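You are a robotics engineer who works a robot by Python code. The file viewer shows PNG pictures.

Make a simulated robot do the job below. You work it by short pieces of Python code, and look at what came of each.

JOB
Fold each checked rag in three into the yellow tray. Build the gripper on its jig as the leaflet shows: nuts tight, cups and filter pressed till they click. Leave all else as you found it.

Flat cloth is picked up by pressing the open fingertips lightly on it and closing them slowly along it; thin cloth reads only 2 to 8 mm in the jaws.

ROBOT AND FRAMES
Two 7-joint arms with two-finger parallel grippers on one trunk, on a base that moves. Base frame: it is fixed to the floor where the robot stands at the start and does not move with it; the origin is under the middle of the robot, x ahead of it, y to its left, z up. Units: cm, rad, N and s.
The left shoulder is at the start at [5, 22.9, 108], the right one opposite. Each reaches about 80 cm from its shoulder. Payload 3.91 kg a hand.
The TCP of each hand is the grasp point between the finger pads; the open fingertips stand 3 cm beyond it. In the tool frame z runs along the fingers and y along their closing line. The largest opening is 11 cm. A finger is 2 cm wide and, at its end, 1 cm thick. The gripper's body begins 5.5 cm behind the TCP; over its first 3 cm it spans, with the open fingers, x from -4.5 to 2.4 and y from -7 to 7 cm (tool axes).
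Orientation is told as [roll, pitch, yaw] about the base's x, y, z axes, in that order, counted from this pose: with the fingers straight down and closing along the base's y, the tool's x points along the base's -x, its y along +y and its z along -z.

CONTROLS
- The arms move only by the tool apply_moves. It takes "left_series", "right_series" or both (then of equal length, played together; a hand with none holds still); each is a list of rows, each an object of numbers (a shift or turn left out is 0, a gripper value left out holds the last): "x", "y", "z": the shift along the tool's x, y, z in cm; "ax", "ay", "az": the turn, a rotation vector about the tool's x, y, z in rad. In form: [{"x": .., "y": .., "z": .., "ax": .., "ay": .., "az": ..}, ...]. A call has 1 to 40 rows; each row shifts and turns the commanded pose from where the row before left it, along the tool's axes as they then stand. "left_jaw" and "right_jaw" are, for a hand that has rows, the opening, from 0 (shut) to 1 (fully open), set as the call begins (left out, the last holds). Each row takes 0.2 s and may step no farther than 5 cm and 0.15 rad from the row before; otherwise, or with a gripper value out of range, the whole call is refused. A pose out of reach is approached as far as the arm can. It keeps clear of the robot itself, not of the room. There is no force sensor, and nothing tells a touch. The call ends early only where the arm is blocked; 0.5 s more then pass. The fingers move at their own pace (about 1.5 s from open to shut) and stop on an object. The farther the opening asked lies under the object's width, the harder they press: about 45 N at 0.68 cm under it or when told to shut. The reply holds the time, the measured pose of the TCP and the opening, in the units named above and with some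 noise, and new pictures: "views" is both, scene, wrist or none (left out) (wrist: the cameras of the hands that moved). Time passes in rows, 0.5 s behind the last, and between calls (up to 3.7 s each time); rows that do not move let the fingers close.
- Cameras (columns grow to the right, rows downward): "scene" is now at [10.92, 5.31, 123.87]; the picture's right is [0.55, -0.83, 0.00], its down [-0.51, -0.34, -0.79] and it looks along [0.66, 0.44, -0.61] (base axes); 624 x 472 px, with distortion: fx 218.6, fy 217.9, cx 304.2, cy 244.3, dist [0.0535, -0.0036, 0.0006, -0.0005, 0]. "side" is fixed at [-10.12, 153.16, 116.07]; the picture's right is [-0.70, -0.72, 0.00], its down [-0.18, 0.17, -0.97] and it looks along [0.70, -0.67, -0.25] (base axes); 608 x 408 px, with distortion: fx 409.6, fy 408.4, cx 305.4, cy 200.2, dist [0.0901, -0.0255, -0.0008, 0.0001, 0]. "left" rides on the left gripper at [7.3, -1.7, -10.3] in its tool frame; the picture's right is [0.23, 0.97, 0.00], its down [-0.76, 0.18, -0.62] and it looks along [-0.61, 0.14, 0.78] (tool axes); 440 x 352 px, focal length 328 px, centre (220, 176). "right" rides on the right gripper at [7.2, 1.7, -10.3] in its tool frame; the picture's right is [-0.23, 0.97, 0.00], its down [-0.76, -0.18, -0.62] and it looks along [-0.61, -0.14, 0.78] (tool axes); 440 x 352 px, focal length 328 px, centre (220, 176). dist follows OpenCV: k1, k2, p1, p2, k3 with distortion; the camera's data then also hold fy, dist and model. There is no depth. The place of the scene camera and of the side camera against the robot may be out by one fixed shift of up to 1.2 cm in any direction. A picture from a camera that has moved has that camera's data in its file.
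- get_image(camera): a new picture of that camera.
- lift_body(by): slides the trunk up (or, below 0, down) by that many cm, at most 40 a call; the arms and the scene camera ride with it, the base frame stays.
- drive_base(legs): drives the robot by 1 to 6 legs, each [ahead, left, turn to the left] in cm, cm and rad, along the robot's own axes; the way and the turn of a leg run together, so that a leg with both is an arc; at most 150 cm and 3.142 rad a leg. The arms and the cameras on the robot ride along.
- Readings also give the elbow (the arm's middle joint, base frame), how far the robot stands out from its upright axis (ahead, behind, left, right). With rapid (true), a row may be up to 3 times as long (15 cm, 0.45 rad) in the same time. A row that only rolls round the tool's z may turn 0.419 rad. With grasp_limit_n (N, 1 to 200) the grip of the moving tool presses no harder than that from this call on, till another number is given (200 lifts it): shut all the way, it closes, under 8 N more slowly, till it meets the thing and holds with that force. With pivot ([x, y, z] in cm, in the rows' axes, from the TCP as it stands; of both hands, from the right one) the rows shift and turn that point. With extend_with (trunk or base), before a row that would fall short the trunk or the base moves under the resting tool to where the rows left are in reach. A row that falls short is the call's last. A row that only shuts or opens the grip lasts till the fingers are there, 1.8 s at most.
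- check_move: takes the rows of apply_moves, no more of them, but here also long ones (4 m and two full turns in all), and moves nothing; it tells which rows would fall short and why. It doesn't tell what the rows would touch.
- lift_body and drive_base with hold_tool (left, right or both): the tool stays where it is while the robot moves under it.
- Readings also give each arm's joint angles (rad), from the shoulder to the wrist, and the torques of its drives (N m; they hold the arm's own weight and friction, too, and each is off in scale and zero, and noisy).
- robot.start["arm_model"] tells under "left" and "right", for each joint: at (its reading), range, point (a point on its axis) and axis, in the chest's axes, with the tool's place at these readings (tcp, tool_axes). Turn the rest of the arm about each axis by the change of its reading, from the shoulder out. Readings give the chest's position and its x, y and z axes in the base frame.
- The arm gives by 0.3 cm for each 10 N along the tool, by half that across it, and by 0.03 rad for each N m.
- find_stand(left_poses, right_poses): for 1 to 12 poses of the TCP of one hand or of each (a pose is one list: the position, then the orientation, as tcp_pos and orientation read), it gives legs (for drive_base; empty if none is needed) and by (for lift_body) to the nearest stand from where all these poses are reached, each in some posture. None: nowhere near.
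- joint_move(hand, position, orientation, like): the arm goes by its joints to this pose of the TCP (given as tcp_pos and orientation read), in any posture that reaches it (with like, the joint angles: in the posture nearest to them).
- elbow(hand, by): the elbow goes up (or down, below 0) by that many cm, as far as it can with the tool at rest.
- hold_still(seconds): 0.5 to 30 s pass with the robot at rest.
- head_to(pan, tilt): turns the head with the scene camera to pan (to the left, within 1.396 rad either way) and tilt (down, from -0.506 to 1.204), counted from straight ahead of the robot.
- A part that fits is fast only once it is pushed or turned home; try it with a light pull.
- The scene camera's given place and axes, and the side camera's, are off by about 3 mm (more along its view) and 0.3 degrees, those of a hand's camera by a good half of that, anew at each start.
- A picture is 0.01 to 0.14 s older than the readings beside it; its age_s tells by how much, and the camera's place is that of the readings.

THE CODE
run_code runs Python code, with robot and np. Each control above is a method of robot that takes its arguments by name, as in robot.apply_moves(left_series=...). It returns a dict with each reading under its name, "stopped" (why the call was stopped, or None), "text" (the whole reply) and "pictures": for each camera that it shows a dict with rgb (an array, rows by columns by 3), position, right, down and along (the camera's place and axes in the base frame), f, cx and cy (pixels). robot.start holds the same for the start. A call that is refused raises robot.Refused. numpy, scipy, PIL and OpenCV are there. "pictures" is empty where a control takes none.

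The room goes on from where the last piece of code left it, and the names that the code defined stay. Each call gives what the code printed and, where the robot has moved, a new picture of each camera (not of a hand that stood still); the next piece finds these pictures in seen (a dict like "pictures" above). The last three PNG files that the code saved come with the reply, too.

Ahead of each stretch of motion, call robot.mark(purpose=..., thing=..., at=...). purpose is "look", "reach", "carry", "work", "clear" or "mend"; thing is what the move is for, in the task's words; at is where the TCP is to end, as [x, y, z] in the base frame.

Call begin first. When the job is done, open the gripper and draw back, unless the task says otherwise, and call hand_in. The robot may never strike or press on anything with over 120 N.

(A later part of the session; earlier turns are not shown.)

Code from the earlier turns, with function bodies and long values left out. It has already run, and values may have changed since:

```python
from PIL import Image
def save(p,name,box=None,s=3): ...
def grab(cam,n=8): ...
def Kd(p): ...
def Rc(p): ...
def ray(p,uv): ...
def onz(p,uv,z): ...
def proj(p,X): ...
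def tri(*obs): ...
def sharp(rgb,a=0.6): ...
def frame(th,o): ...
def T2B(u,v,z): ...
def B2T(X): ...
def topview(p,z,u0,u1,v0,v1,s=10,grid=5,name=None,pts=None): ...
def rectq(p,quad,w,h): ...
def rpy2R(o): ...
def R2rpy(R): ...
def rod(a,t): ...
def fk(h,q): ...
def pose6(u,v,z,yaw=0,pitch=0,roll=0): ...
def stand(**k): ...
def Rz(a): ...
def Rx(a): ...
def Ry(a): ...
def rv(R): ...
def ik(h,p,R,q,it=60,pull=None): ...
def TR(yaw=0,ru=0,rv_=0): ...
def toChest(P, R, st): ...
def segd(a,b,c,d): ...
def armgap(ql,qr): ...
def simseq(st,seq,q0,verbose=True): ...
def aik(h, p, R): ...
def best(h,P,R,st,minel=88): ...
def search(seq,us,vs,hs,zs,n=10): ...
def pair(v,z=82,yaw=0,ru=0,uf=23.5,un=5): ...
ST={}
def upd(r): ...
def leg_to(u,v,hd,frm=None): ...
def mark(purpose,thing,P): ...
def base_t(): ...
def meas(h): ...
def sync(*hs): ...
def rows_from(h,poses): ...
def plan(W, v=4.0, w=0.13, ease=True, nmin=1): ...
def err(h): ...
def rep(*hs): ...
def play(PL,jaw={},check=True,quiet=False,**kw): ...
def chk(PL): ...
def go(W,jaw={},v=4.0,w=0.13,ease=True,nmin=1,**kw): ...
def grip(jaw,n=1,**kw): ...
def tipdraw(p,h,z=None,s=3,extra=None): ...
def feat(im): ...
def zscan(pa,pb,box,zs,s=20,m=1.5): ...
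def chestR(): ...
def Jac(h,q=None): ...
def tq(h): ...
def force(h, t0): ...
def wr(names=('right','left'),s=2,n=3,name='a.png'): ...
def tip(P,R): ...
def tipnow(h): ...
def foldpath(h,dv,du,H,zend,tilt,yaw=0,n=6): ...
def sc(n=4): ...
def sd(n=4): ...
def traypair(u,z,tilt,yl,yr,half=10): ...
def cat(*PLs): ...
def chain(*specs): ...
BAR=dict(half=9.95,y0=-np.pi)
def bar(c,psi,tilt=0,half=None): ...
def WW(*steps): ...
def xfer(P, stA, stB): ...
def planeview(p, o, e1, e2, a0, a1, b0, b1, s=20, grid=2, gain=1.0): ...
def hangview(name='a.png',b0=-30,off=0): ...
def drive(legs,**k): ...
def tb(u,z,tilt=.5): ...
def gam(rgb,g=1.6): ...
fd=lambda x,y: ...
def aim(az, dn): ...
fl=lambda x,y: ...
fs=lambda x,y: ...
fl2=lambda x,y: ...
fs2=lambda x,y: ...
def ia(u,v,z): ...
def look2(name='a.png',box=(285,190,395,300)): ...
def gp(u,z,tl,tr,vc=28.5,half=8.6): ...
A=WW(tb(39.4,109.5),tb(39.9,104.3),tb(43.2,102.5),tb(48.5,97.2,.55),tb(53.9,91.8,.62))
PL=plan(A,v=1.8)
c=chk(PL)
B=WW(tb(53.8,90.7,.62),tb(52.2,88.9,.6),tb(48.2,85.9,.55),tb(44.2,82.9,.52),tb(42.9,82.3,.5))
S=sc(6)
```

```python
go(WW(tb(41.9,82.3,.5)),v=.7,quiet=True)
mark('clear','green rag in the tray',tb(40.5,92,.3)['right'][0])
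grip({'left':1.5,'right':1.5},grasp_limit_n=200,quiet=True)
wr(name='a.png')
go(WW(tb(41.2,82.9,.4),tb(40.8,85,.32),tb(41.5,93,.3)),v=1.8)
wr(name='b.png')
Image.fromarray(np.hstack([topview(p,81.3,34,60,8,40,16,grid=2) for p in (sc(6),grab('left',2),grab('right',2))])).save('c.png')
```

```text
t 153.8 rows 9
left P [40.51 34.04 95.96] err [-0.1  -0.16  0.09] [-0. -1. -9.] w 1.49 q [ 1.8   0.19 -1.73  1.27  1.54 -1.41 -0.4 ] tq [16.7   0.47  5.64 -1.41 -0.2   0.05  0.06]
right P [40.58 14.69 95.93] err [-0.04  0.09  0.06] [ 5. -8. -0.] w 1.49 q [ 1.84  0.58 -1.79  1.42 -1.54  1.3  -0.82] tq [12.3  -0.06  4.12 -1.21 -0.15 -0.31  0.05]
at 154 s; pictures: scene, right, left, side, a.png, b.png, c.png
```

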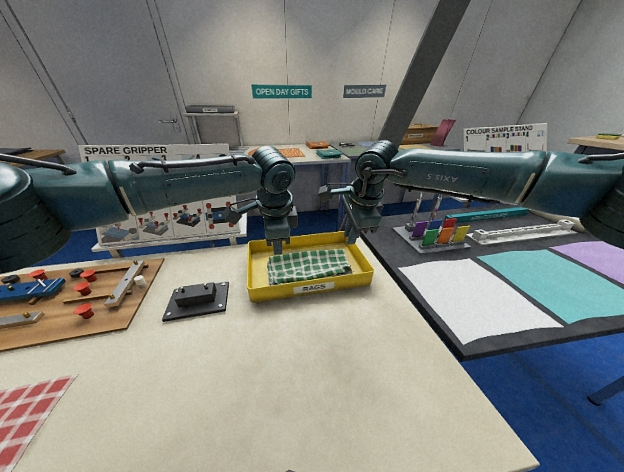

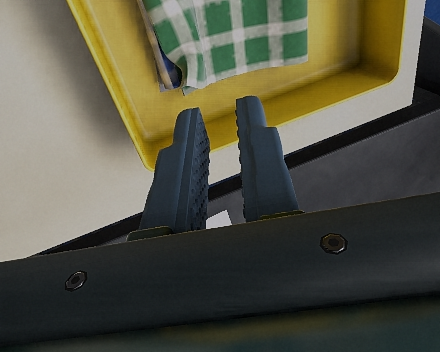

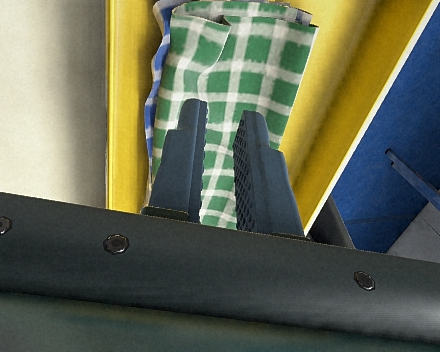

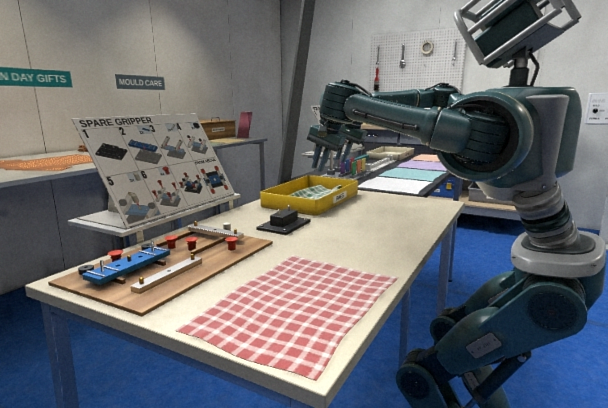

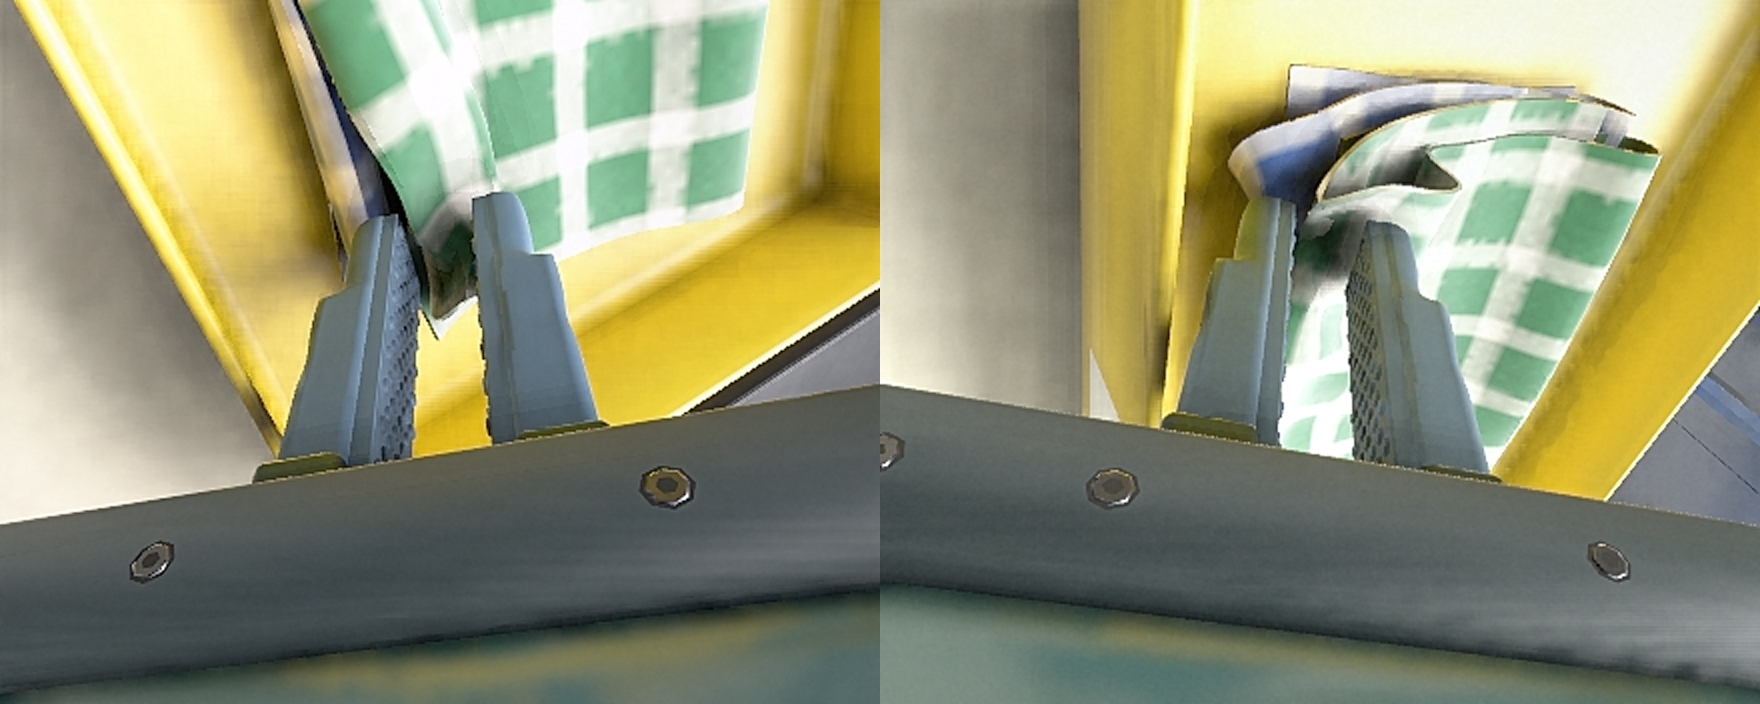

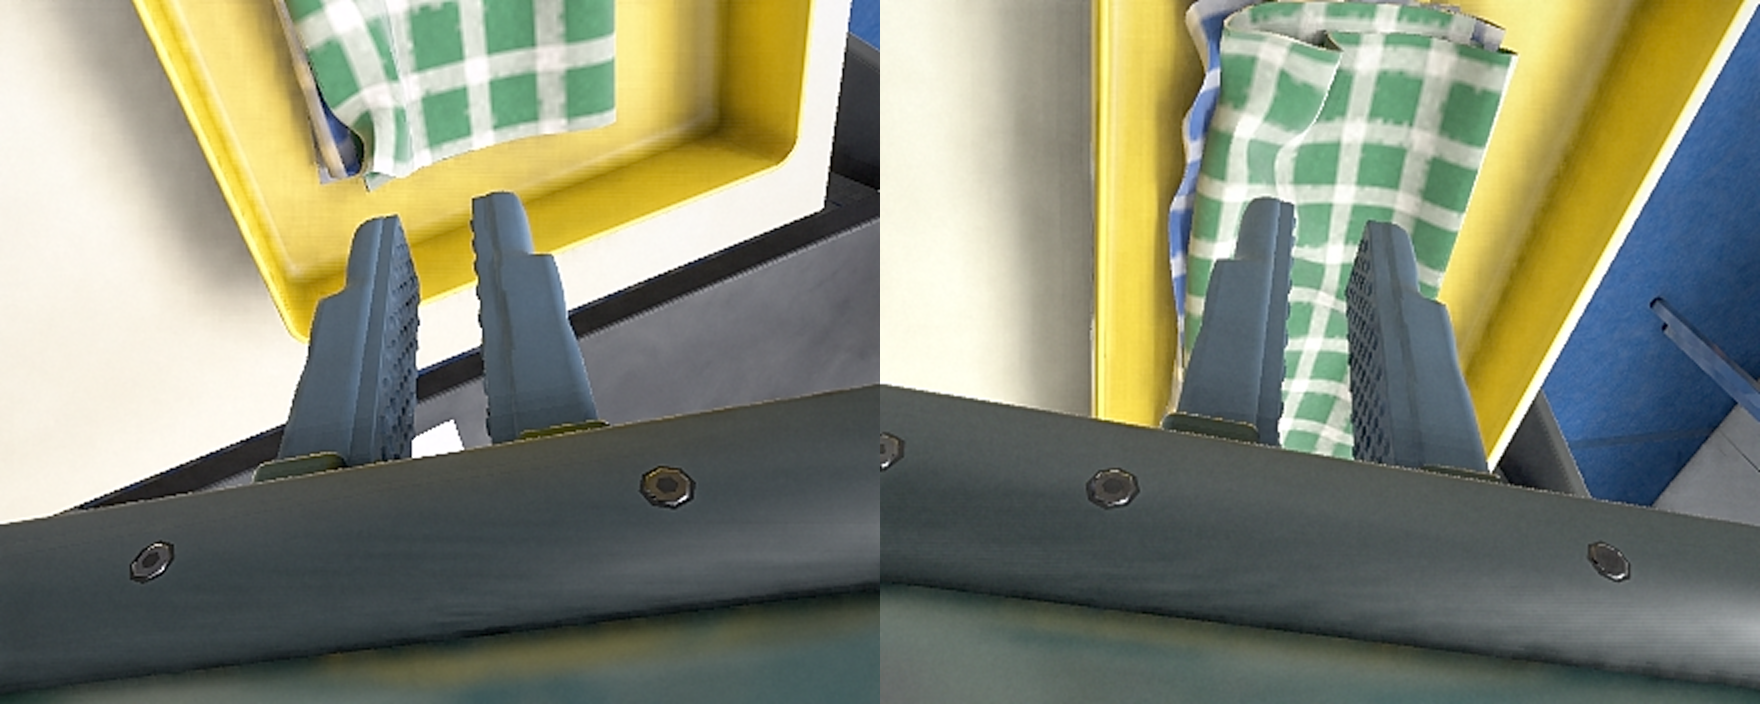

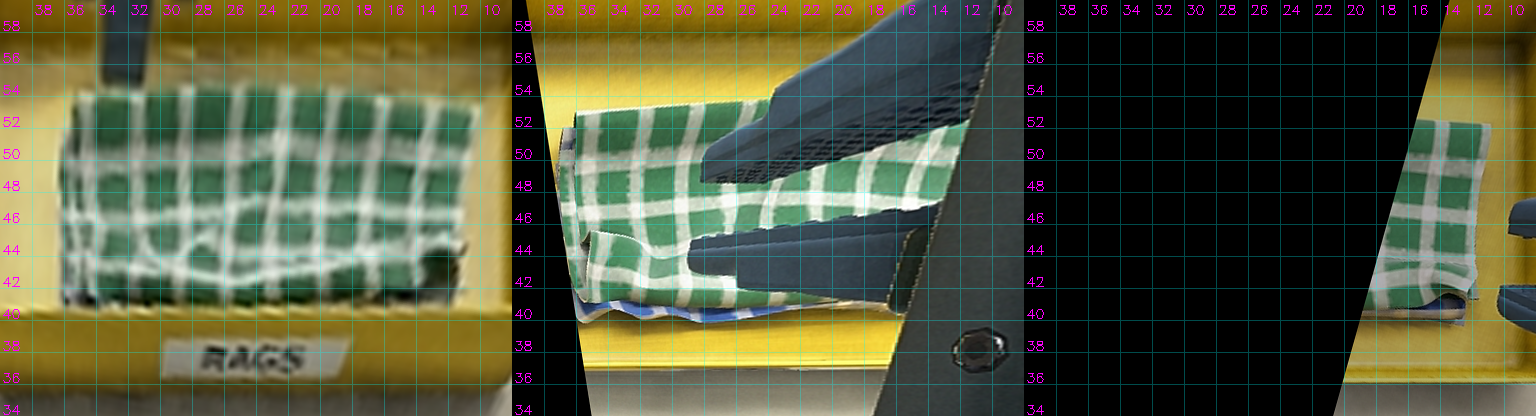

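```python
seq=[{'right':((24.5,84.3,82.5),TR(0)),'left':((4.5,84.3,82.5),TR(0))}]
res=search(seq,(-25,),(66,70,74),(.1,.2,.3,.4),(108,),6)
mark('reach','red checked rag',(4,84.3,82.6))
drive([leg_to(-25,72,.3)])
S=sc(10); topview(S,79.9,-3,33,68,114,26,grid=2,name='a.png')
```

```text
(0.53, (-25, 74, 0.4, 108))
(0.48, (-25, 70, 0.4, 108))
(0.45, (-25, 66, 0.4, 108))
(0.45, (-25, 74, 0.3, 108))
(0.4, (-25, 70, 0.3, 108))
(0.37, (-25, 74, 0.2, 108))
stopped None base [-25.04  71.4    0.29 108.04]
left P [28.96 89.88 95.92] err [-0.04 -0.19  0.05] [  0.  -0. -10.] w 1.49 q [ 1.8   0.19 -1.73  1.27  1.54 -1.41 -0.39] tq [16.53  0.48  5.59 -2.01 -0.23 -0.06  0.  ]
right P [36.4  71.99 95.92] err [-0.05  0.04  0.05] [ 8. -6. -1.] w 1.49 q [ 1.84  0.58 -1.8   1.42 -1.54  1.3  -0.82] tq [12.71  0.21  4.58 -1.22 -0.07 -0.34  0.  ]
at 158 s; pictures: scene, right, left, side, a.png
```

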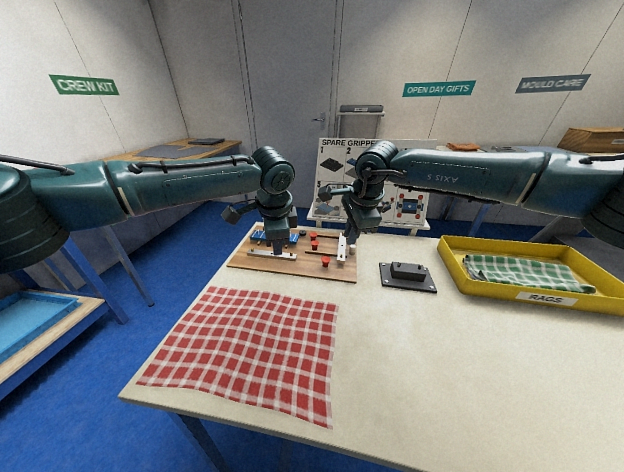

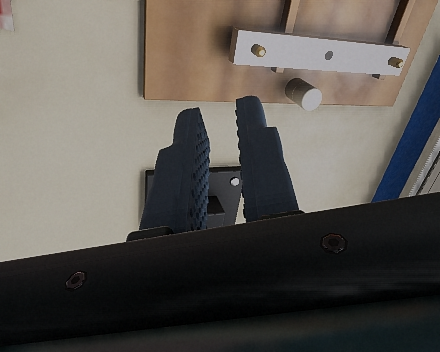

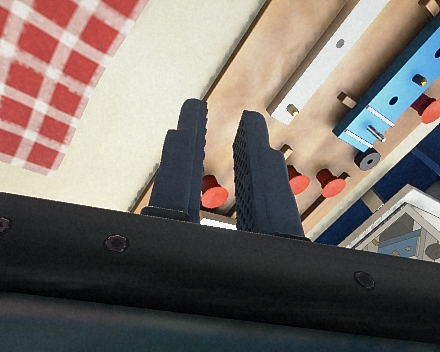

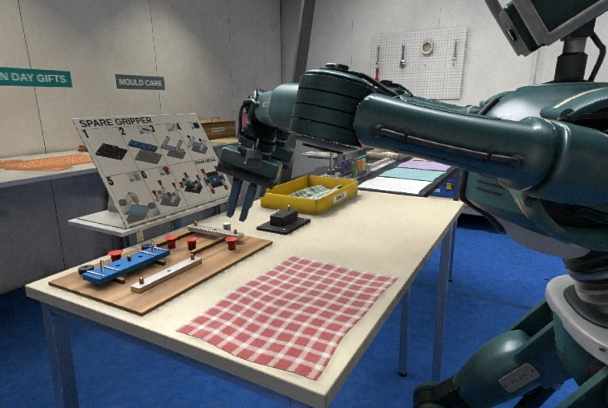

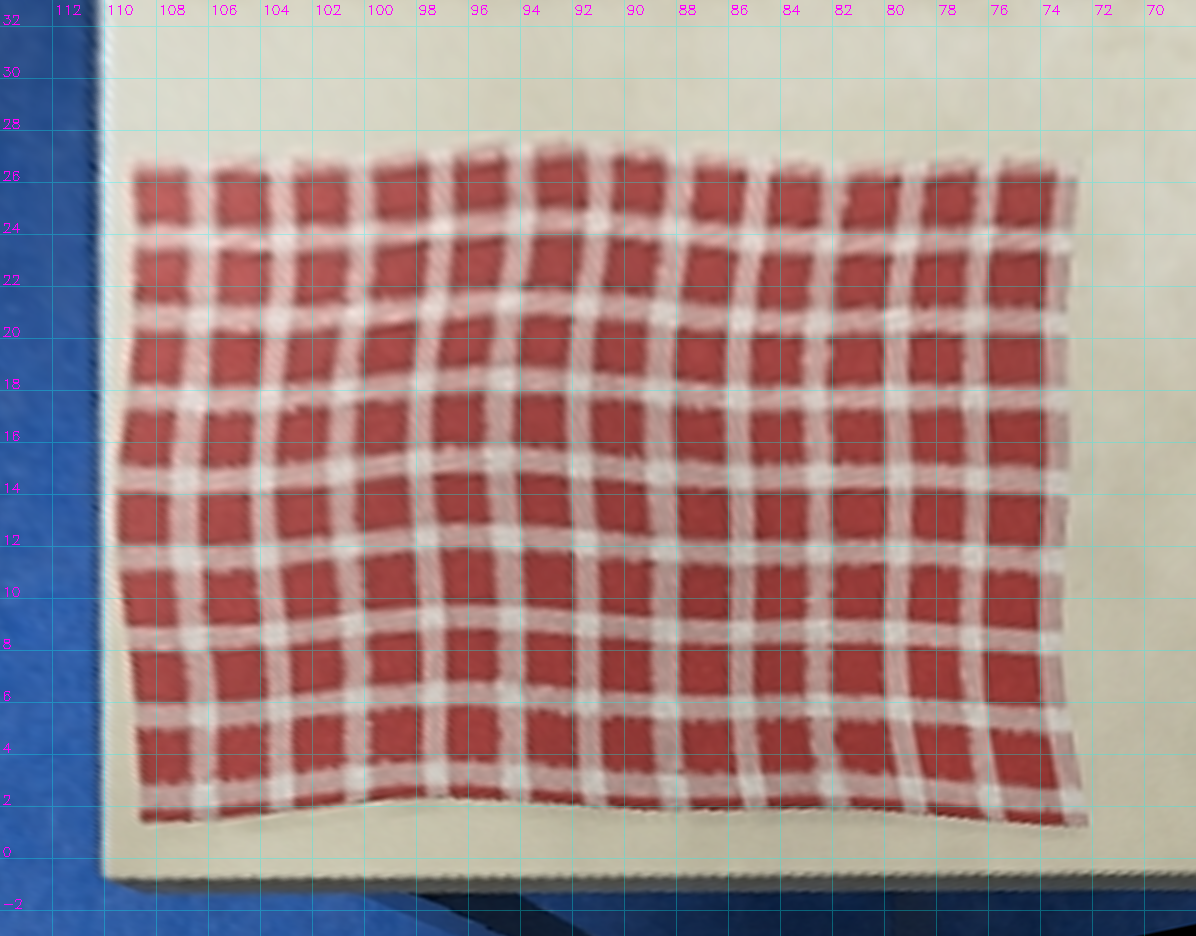

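```python
VIEWS={'R_a':grab('right',4),'L_a':grab('left',4),'S_a':S}
W={'right':[tip((30,78,90),TR(-.7,0,-.1)),tip((24.5,84.3,81.8),TR(0))],'left':[tip((12,90,91),TR(-.6,0,-.05)),tip((4.4,84.3,81.8),TR(0))]}
PL=plan(W); c=chk(PL)
if 'every row' in c['text']:
    play(PL,{'left':3.6,'right':3.6}); R=grab('right',3); L=grab('left',3)
    Image.fromarray(np.hstack([topview(L,79.85,-1,13,72,92,40,grid=1,),topview({**R,'rgb':gam(R['rgb'],1.2)},79.85,16,30,72,92,40,grid=1)])).save('b.png')
```

```text
13 rows: every row is in reach
t 160.7 rows 13
right P [24.49 84.52 84.77] err [-0.01  0.22 -0.03] [ 7. -9. -4.] w 3.6 q [ 1.62  0.2  -1.79  1.31 -1.48  1.38 -1.75] tq [12.71  1.14  4.13 -0.62  0.1  -0.11  0.11]
left P [ 4.28 84.36 84.86] err [-0.12  0.06  0.06] [ 3.  2. -9.] w 3.6 q [ 1.69  0.39 -1.83  2.13  1.55 -1.34  1.42] tq [12.22  0.35  5.16  0.17  0.01 -0.01  0.05]
at 161 s; pictures: scene, right, left, side, b.png
```

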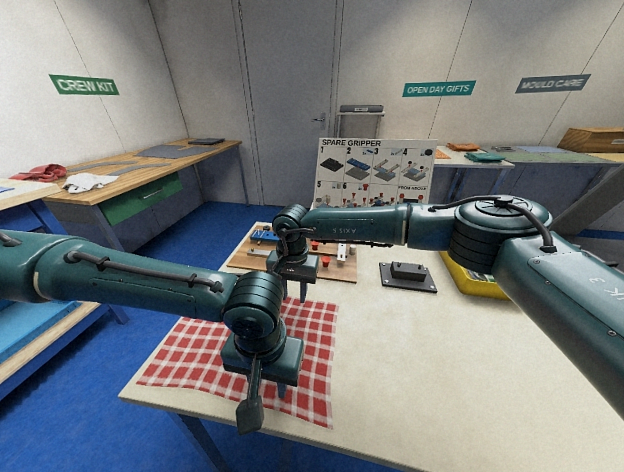

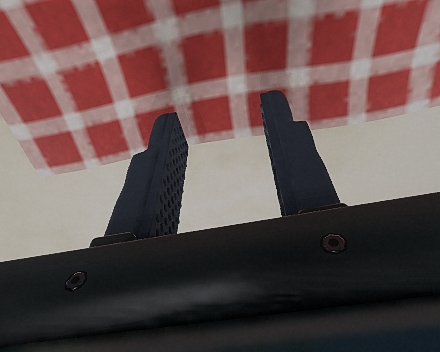

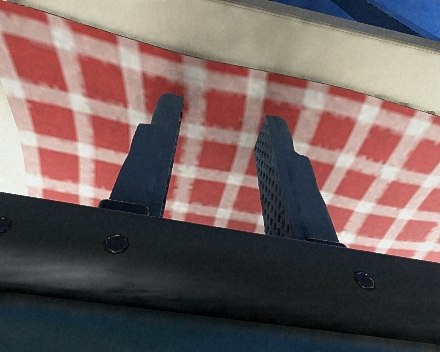

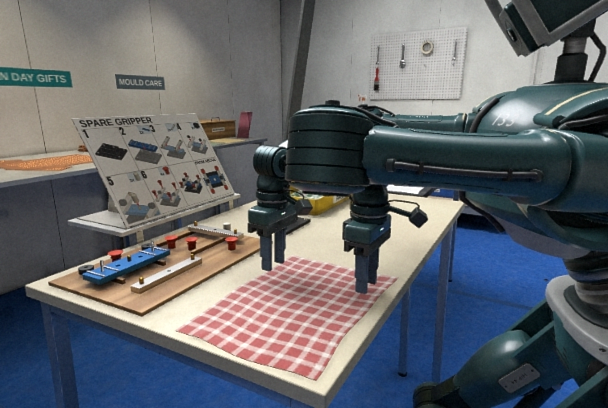

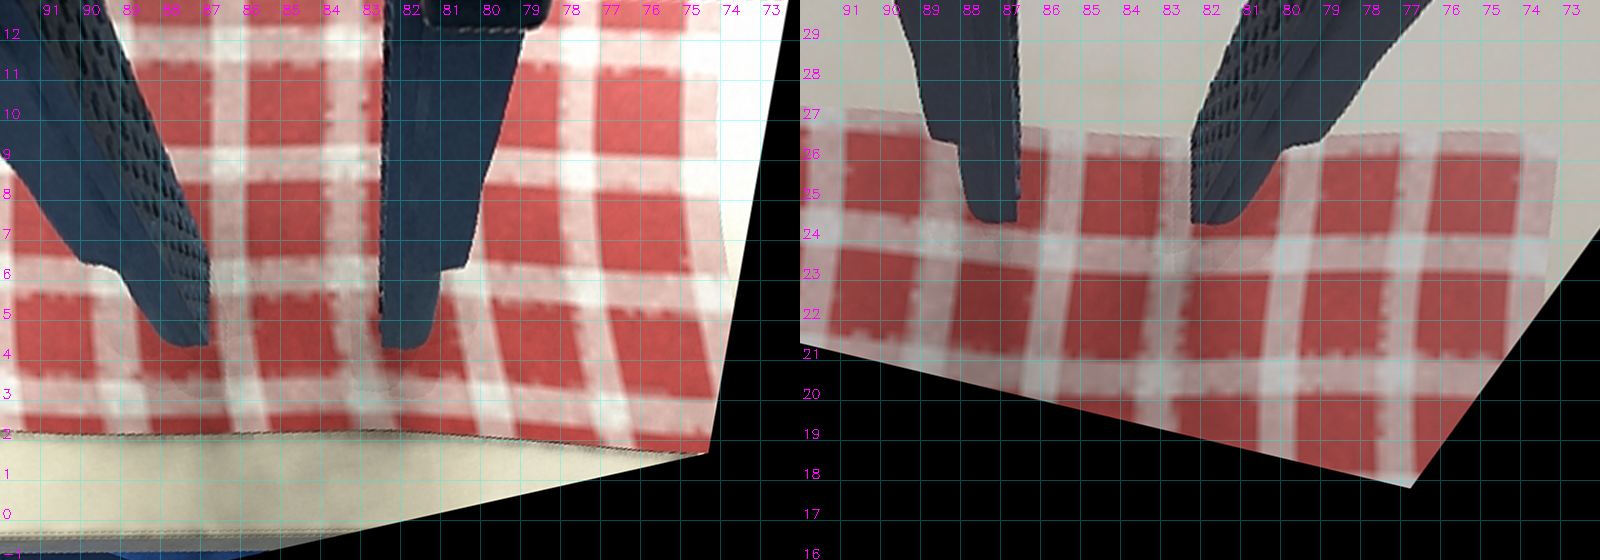

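```python
sync()
go({'left':[((4.5,85.7,83.6),TR(0)),((4.5,85.7,82.6),None)],'right':[((24.4,85.1,83.6),TR(0)),((24.4,85.1,82.55),None)]},v=1.2)
grip({'left':0,'right':0},grasp_limit_n=7); wr(name='a.png')
```

```text
t 162.1 rows 5
left P [ 4.46 85.74 83.  ] err [-0.04  0.04  0.4 ] [-4.  2. -2.] w 3.6 q [ 1.65  0.44 -1.86  2.12  1.5  -1.31  1.39] tq [10.06 -0.62  3.26 -1.06 -0.29  0.22 -0.02]
right P [24.36 85.07 82.73] err [-0.04 -0.03  0.18] [-2. -2.  3.] w 3.6 q [ 1.58  0.17 -1.8   1.26 -1.49  1.36 -1.77] tq [11.97  0.6   3.35 -0.46  0.09 -0.04  0.08]
t 164.7 rows 1
left P [ 4.53 85.67 82.99] err [ 0.03 -0.03  0.39] [-7.  0. -2.] w 0.23 q [ 1.65  0.44 -1.86  2.12  1.5  -1.31  1.39] tq [ 9.67  0.75  2.72  0.02 -0.06 -0.16 -0.02]
right P [24.37 85.01 82.73] err [-0.03 -0.09  0.18] [-2. -2.  5.] w 0.26 q [ 1.58  0.17 -1.8   1.27 -1.49  1.36 -1.77] tq [11.88  1.38  3.64 -0.61 -0.04 -0.06 -0.03]
at 165 s; pictures: scene, right, left, side, a.png
```

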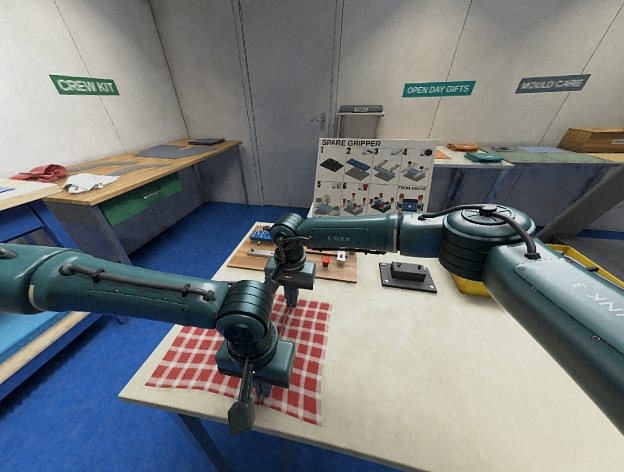

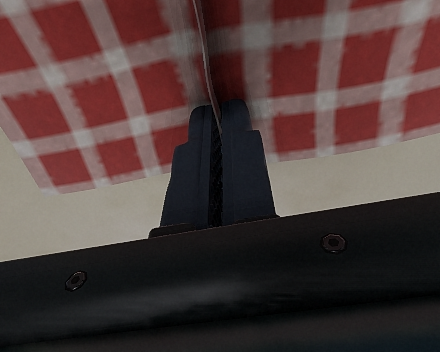

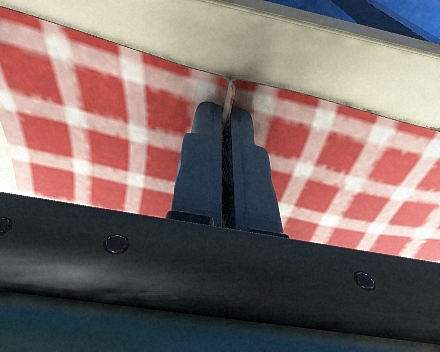

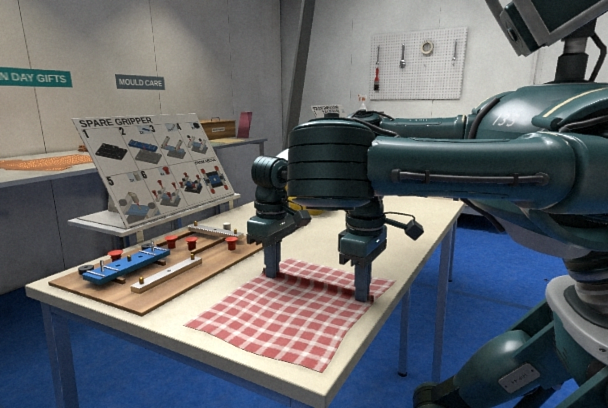

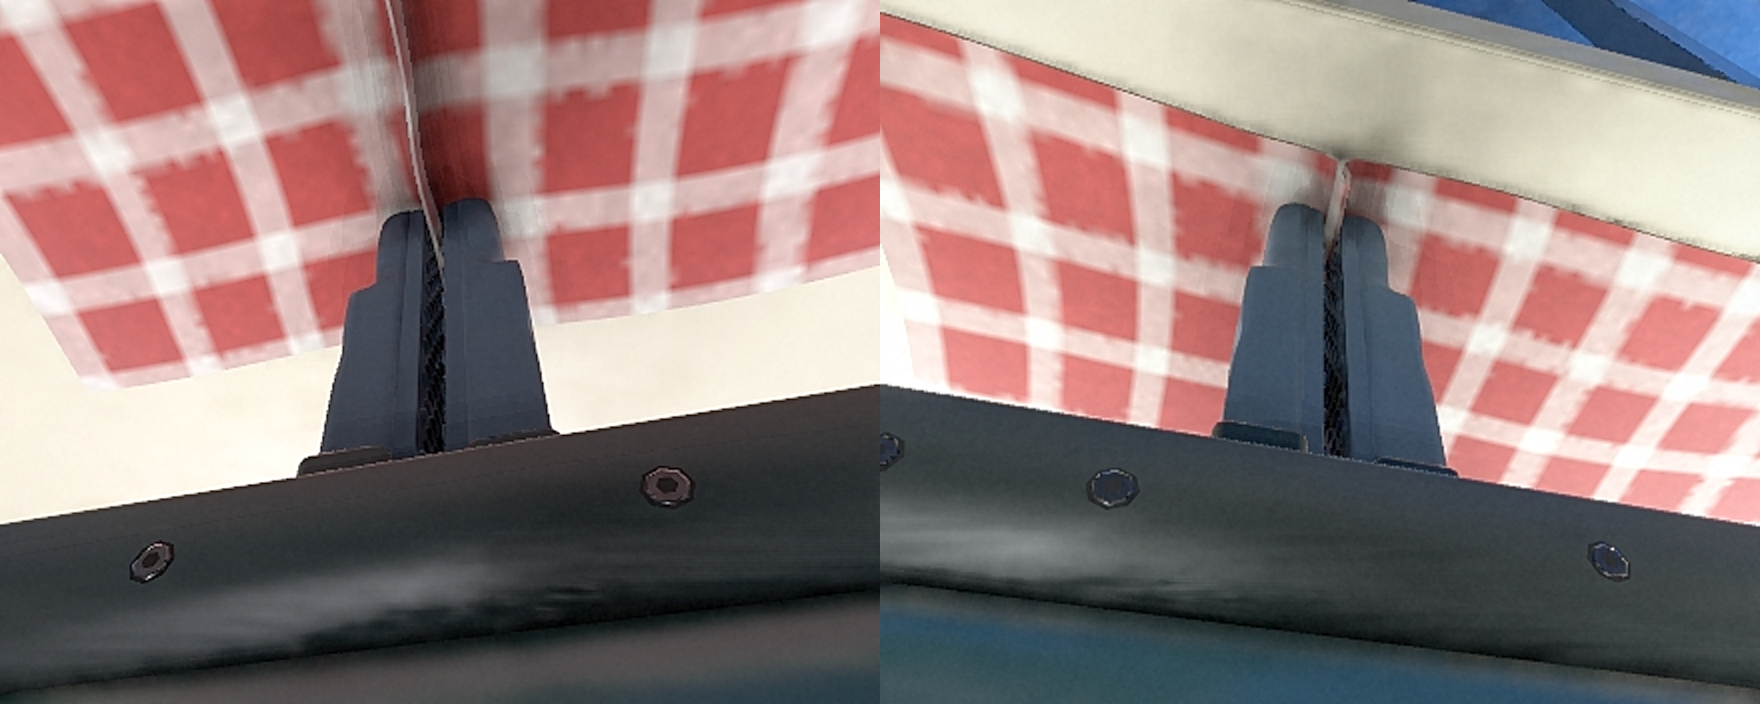

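```python
BAR.update(half=9.9,y0=-np.pi)
STT=(-16.3,37.5,-.1,108); now=base_t()
cend=xfer((38.5,24.4,111.5),STT,now); pend=np.pi/2+now[2]-STT[2]; print(cend,pend)
W=WW(bar((14.5,85.6,88),np.pi-.03),bar((16,86,100),np.pi-.15,.1),bar((21,84,108),2.6,.3),bar((27,81.5,111),2.25,.42),bar(cend,pend,.5))
PL=plan(W,v=3.0); c=chk(PL)
if 'every row' in c['text']:
    mark('carry','red rag to the yellow tray',(37,14.5,114))
    play(PL,grasp_limit_n=15)
    VIEWS['S_b']=sc(8)
    drive([leg_to(*STT[:3])]); hangview('b.png')
```

```text
[ 30.56  80.23 111.5 ] 1.9622815641528464
18 rows: every row is in reach
t 168.8 rows 18
left P [ 25.41  88.97 114.16] err [-0.04  0.14  0.03] [-1.  3.  1.] w 0.26 q [ 2.13  0.21 -1.62  1.34  1.62 -1.59 -0.36] tq [14.98  2.07  5.24 -2.55 -0.47  0.09  0.05]
right P [ 33.08  70.54 114.19] err [0.07 0.01 0.06] [ 0. -1. -3.] w 0.26 q [ 2.13  0.64 -1.66  1.5  -1.48  1.49 -0.81] tq [11.1  -0.57  4.25 -1.94 -0.26 -0.3   0.  ]
stopped None base [-16.11  38.18  -0.09 108.13]
left P [ 37.22  35.59 114.18] err [-0.01  0.14  0.05] [-0.  3.  3.] w 0.26 q [ 2.13  0.21 -1.63  1.34  1.62 -1.59 -0.36] tq [14.17  2.05  5.3  -2.6  -0.41  0.19 -0.01]
right P [ 37.48  15.59 114.2 ] err [ 0.08 -0.06  0.07] [-0.  1. -0.] w 0.26 q [ 2.13  0.64 -1.66  1.5  -1.48  1.49 -0.81] tq [10.87 -0.64  4.02 -1.87 -0.24 -0.3   0.  ]
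at 173 s; pictures: scene, right, left, side, b.png
```

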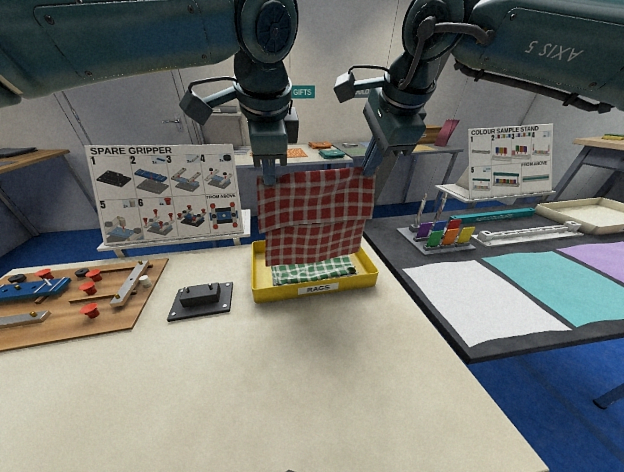

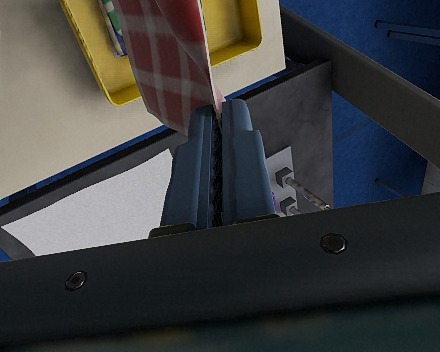

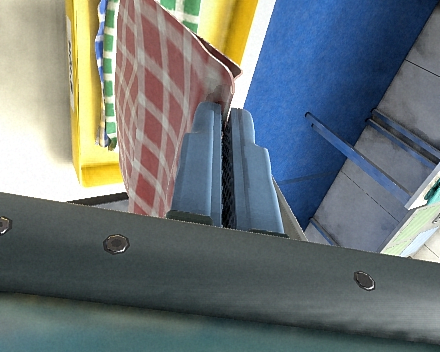

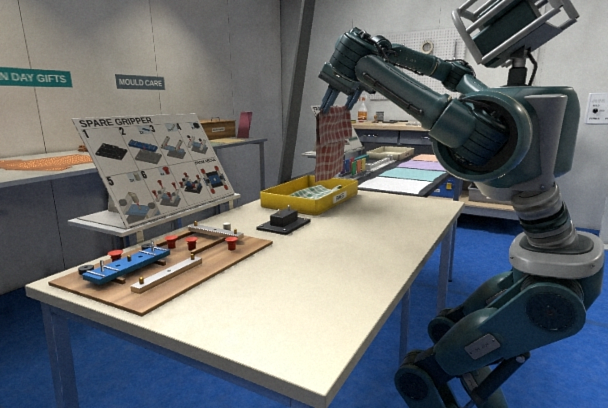

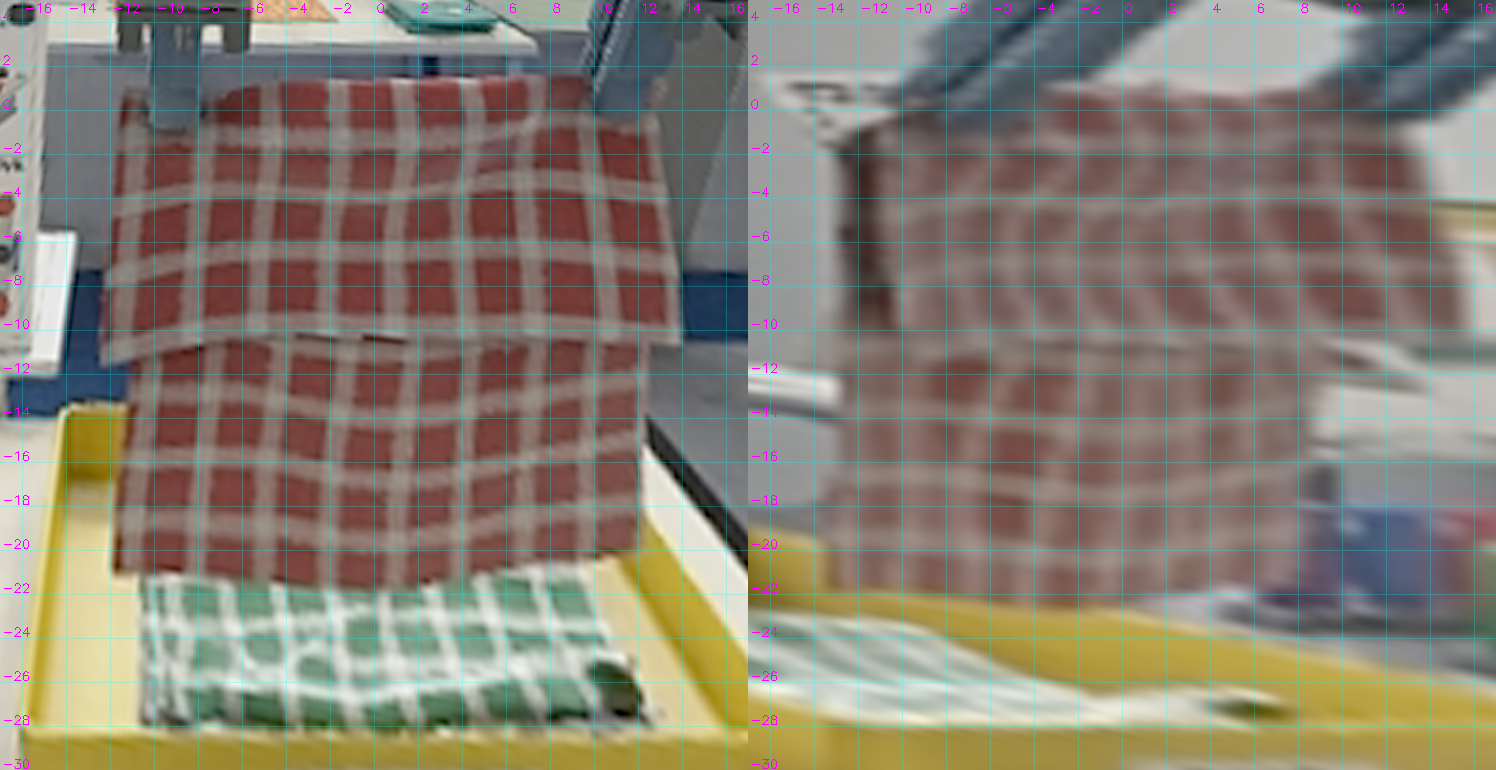

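```python
BAR['half']=9.85; VC=24.4
A=WW(tb(39.2,109.5),tb(39.7,105.6),tb(43.2,103.9),tb(49,98.5,.56),tb(54.9,93.3,.66))
PL=plan(A,v=1.8); c=chk(PL)
if 'every row' in c['text']:
    mark('work','fold red rag into the tray',A['right'][-1][0])
    play(PL); wr()
    S=sc(6); save(S,'b.png',(220,160,420,320),6)
    Image.fromarray(np.hstack([topview(p,82.2,36,60,8,40,16,grid=2) for p in (S,grab('left',2),grab('right',2))])).save('c.png')
```

```text
17 rows: every row is in reach
t 176.4 rows 17
left P [53.02 34.34 95.72] err [-0.04  0.09  0.05] [3. 4. 4.] w 0.26 q [ 1.74  0.03 -1.84  0.88  1.3  -1.11 -0.5 ] tq [18.18  0.95  4.18 -2.44 -0.49  0.29 -0.02]
right P [53.14 14.4  95.7 ] err [ 0.07 -0.15  0.03] [ 0.  4. -0.] w 0.26 q [ 1.71  0.42 -1.75  1.05 -1.77  0.97 -0.93] tq [14.69  0.89  3.79 -0.86 -0.32 -0.52  0.08]
at 177 s; pictures: scene, right, left, side, a.png, b.png, c.png
```

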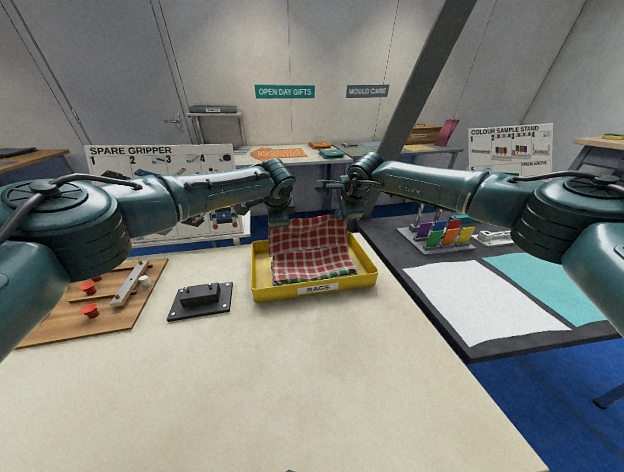

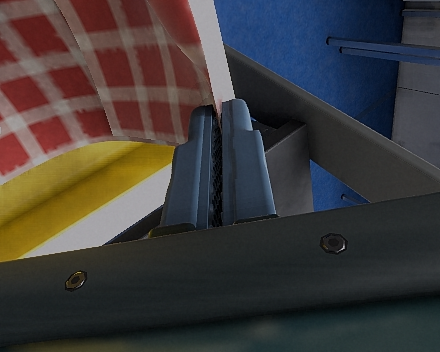

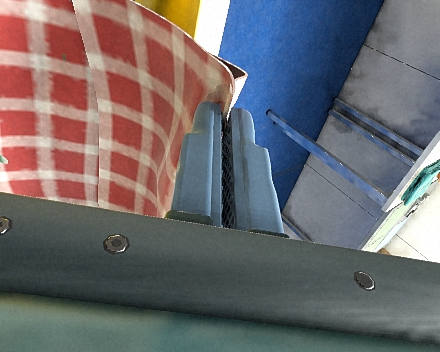

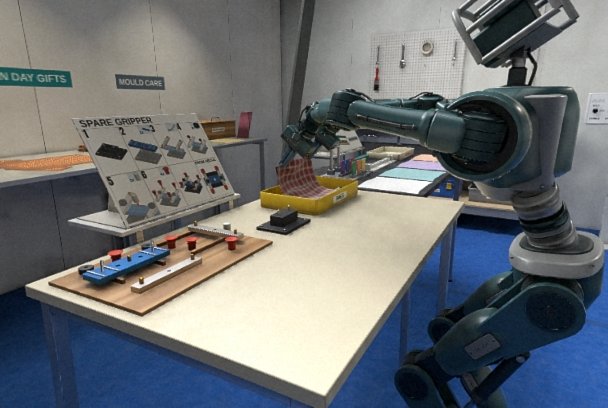

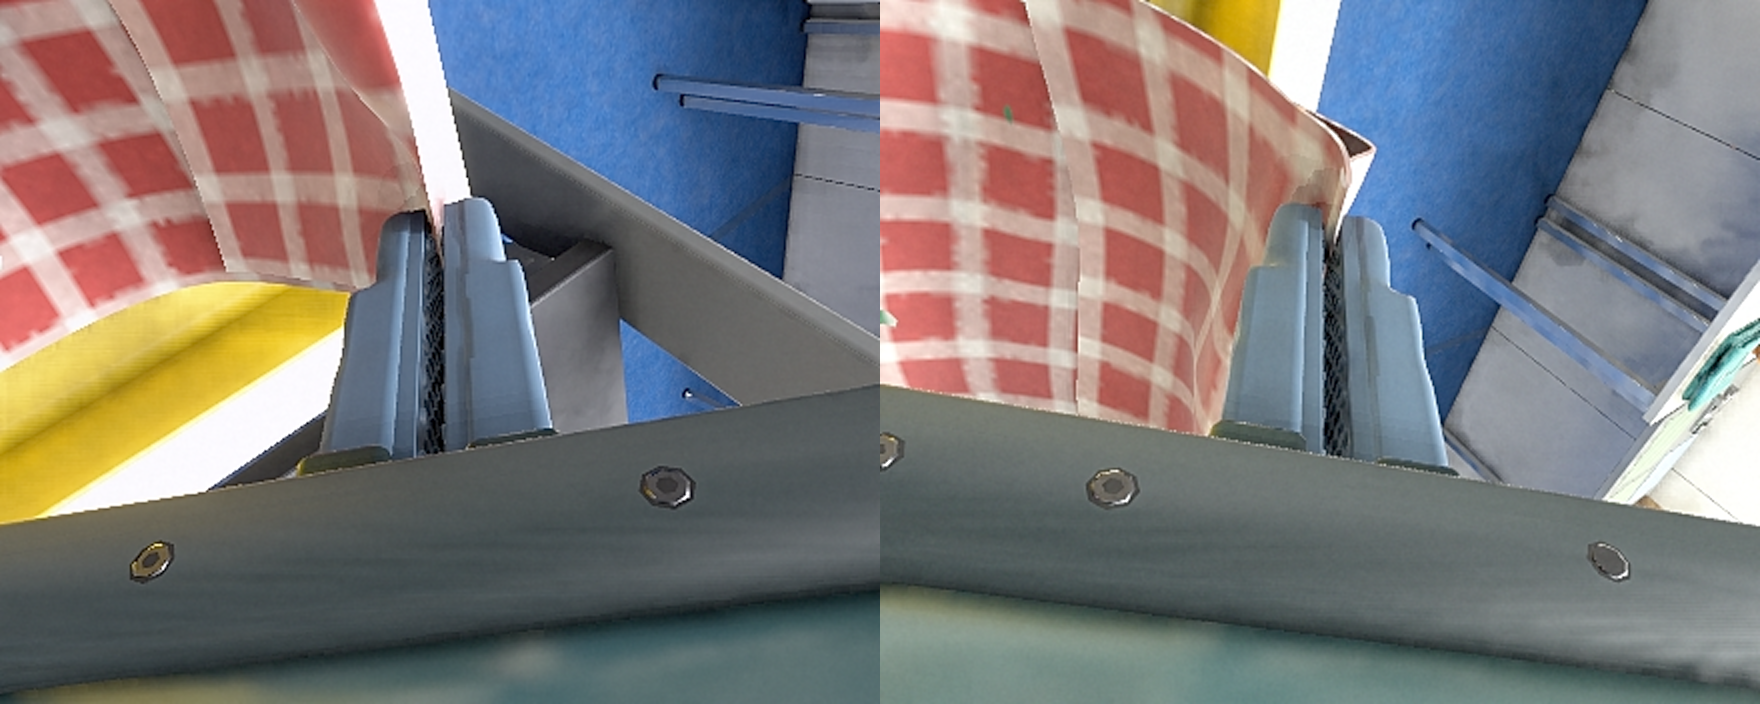

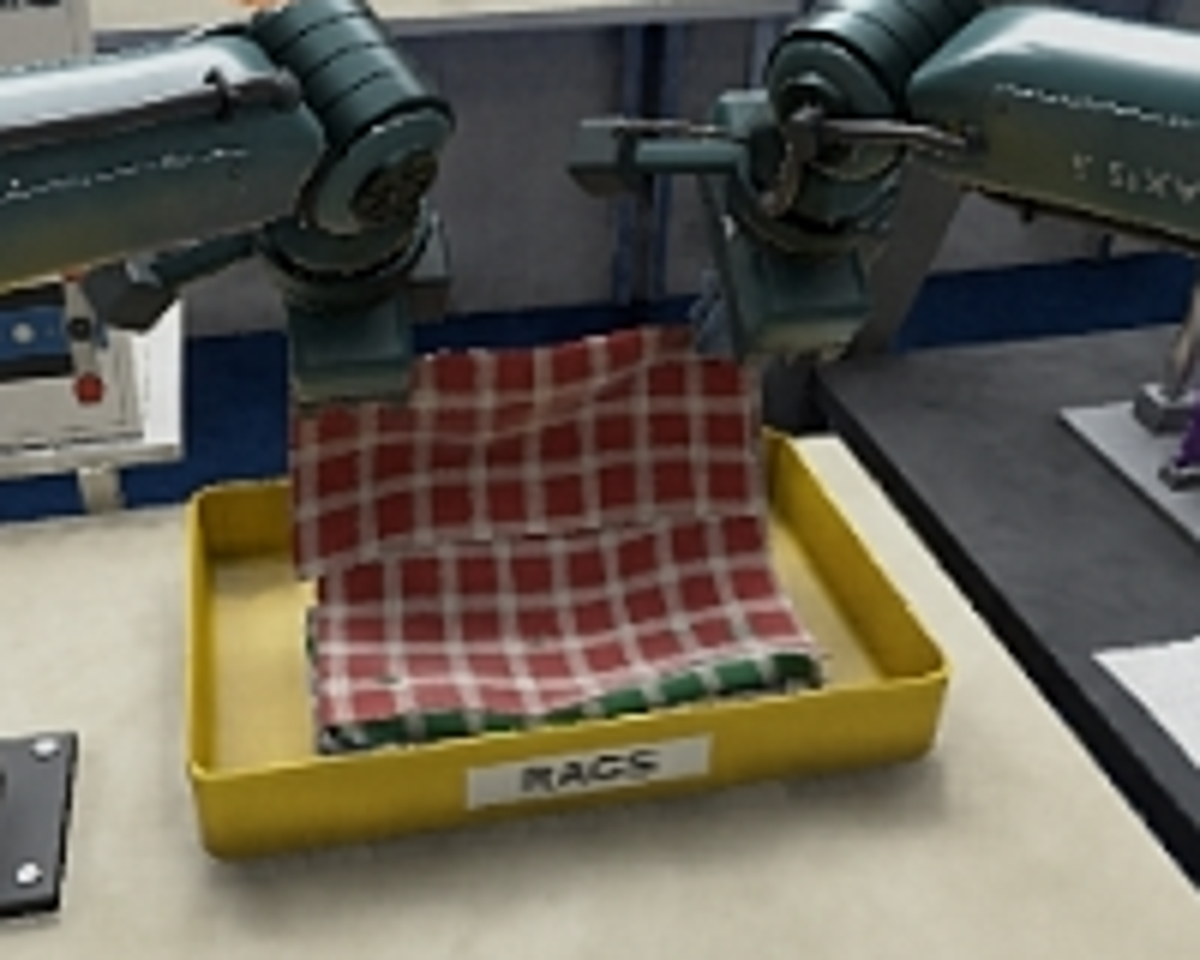

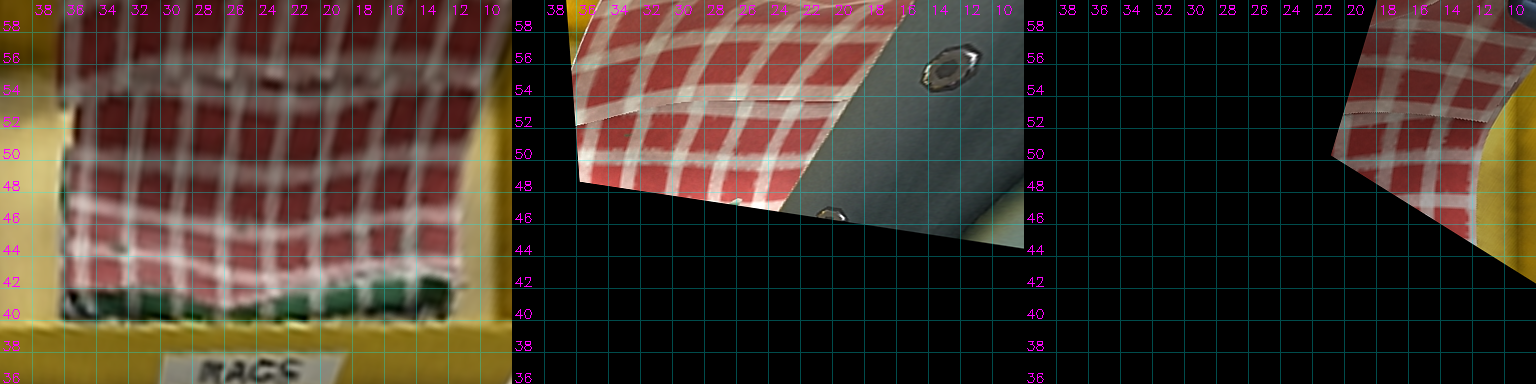

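```python
B=WW(tb(54.2,92.5,.66),tb(52.2,90.9,.62),tb(48.2,87.9,.56),tb(44.2,84.7,.52),tb(42.4,83.6,.5))
mark('work','fold red rag into the tray',B['right'][-1][0])
go(B,v=1.4); wr()
S=sc(6)
Image.fromarray(np.hstack([topview(p,82.6,34,60,8,40,16,grid=2) for p in (S,grab('left',2),grab('right',2))])).save('c.png')
```

```text
t 179.7 rows 13
left P [40.88 34.41 86.28] err [-0.09  0.16  0.05] [3. 2. 1.] w 0.26 q [ 1.69  0.18 -1.9   1.42  1.22 -1.19 -0.11] tq [16.4   0.44  5.59 -1.82 -0.33 -0.01 -0.04]
right P [41.   14.4  86.26] err [ 0.04 -0.15  0.03] [ 3. -3.  3.] w 0.26 q [ 1.68  0.68 -1.89  1.6  -1.92  1.   -0.59] tq [11.29  0.52  5.25 -0.87 -0.27 -0.28  0.  ]
at 180 s; pictures: scene, right, left, side, a.png, c.png
```

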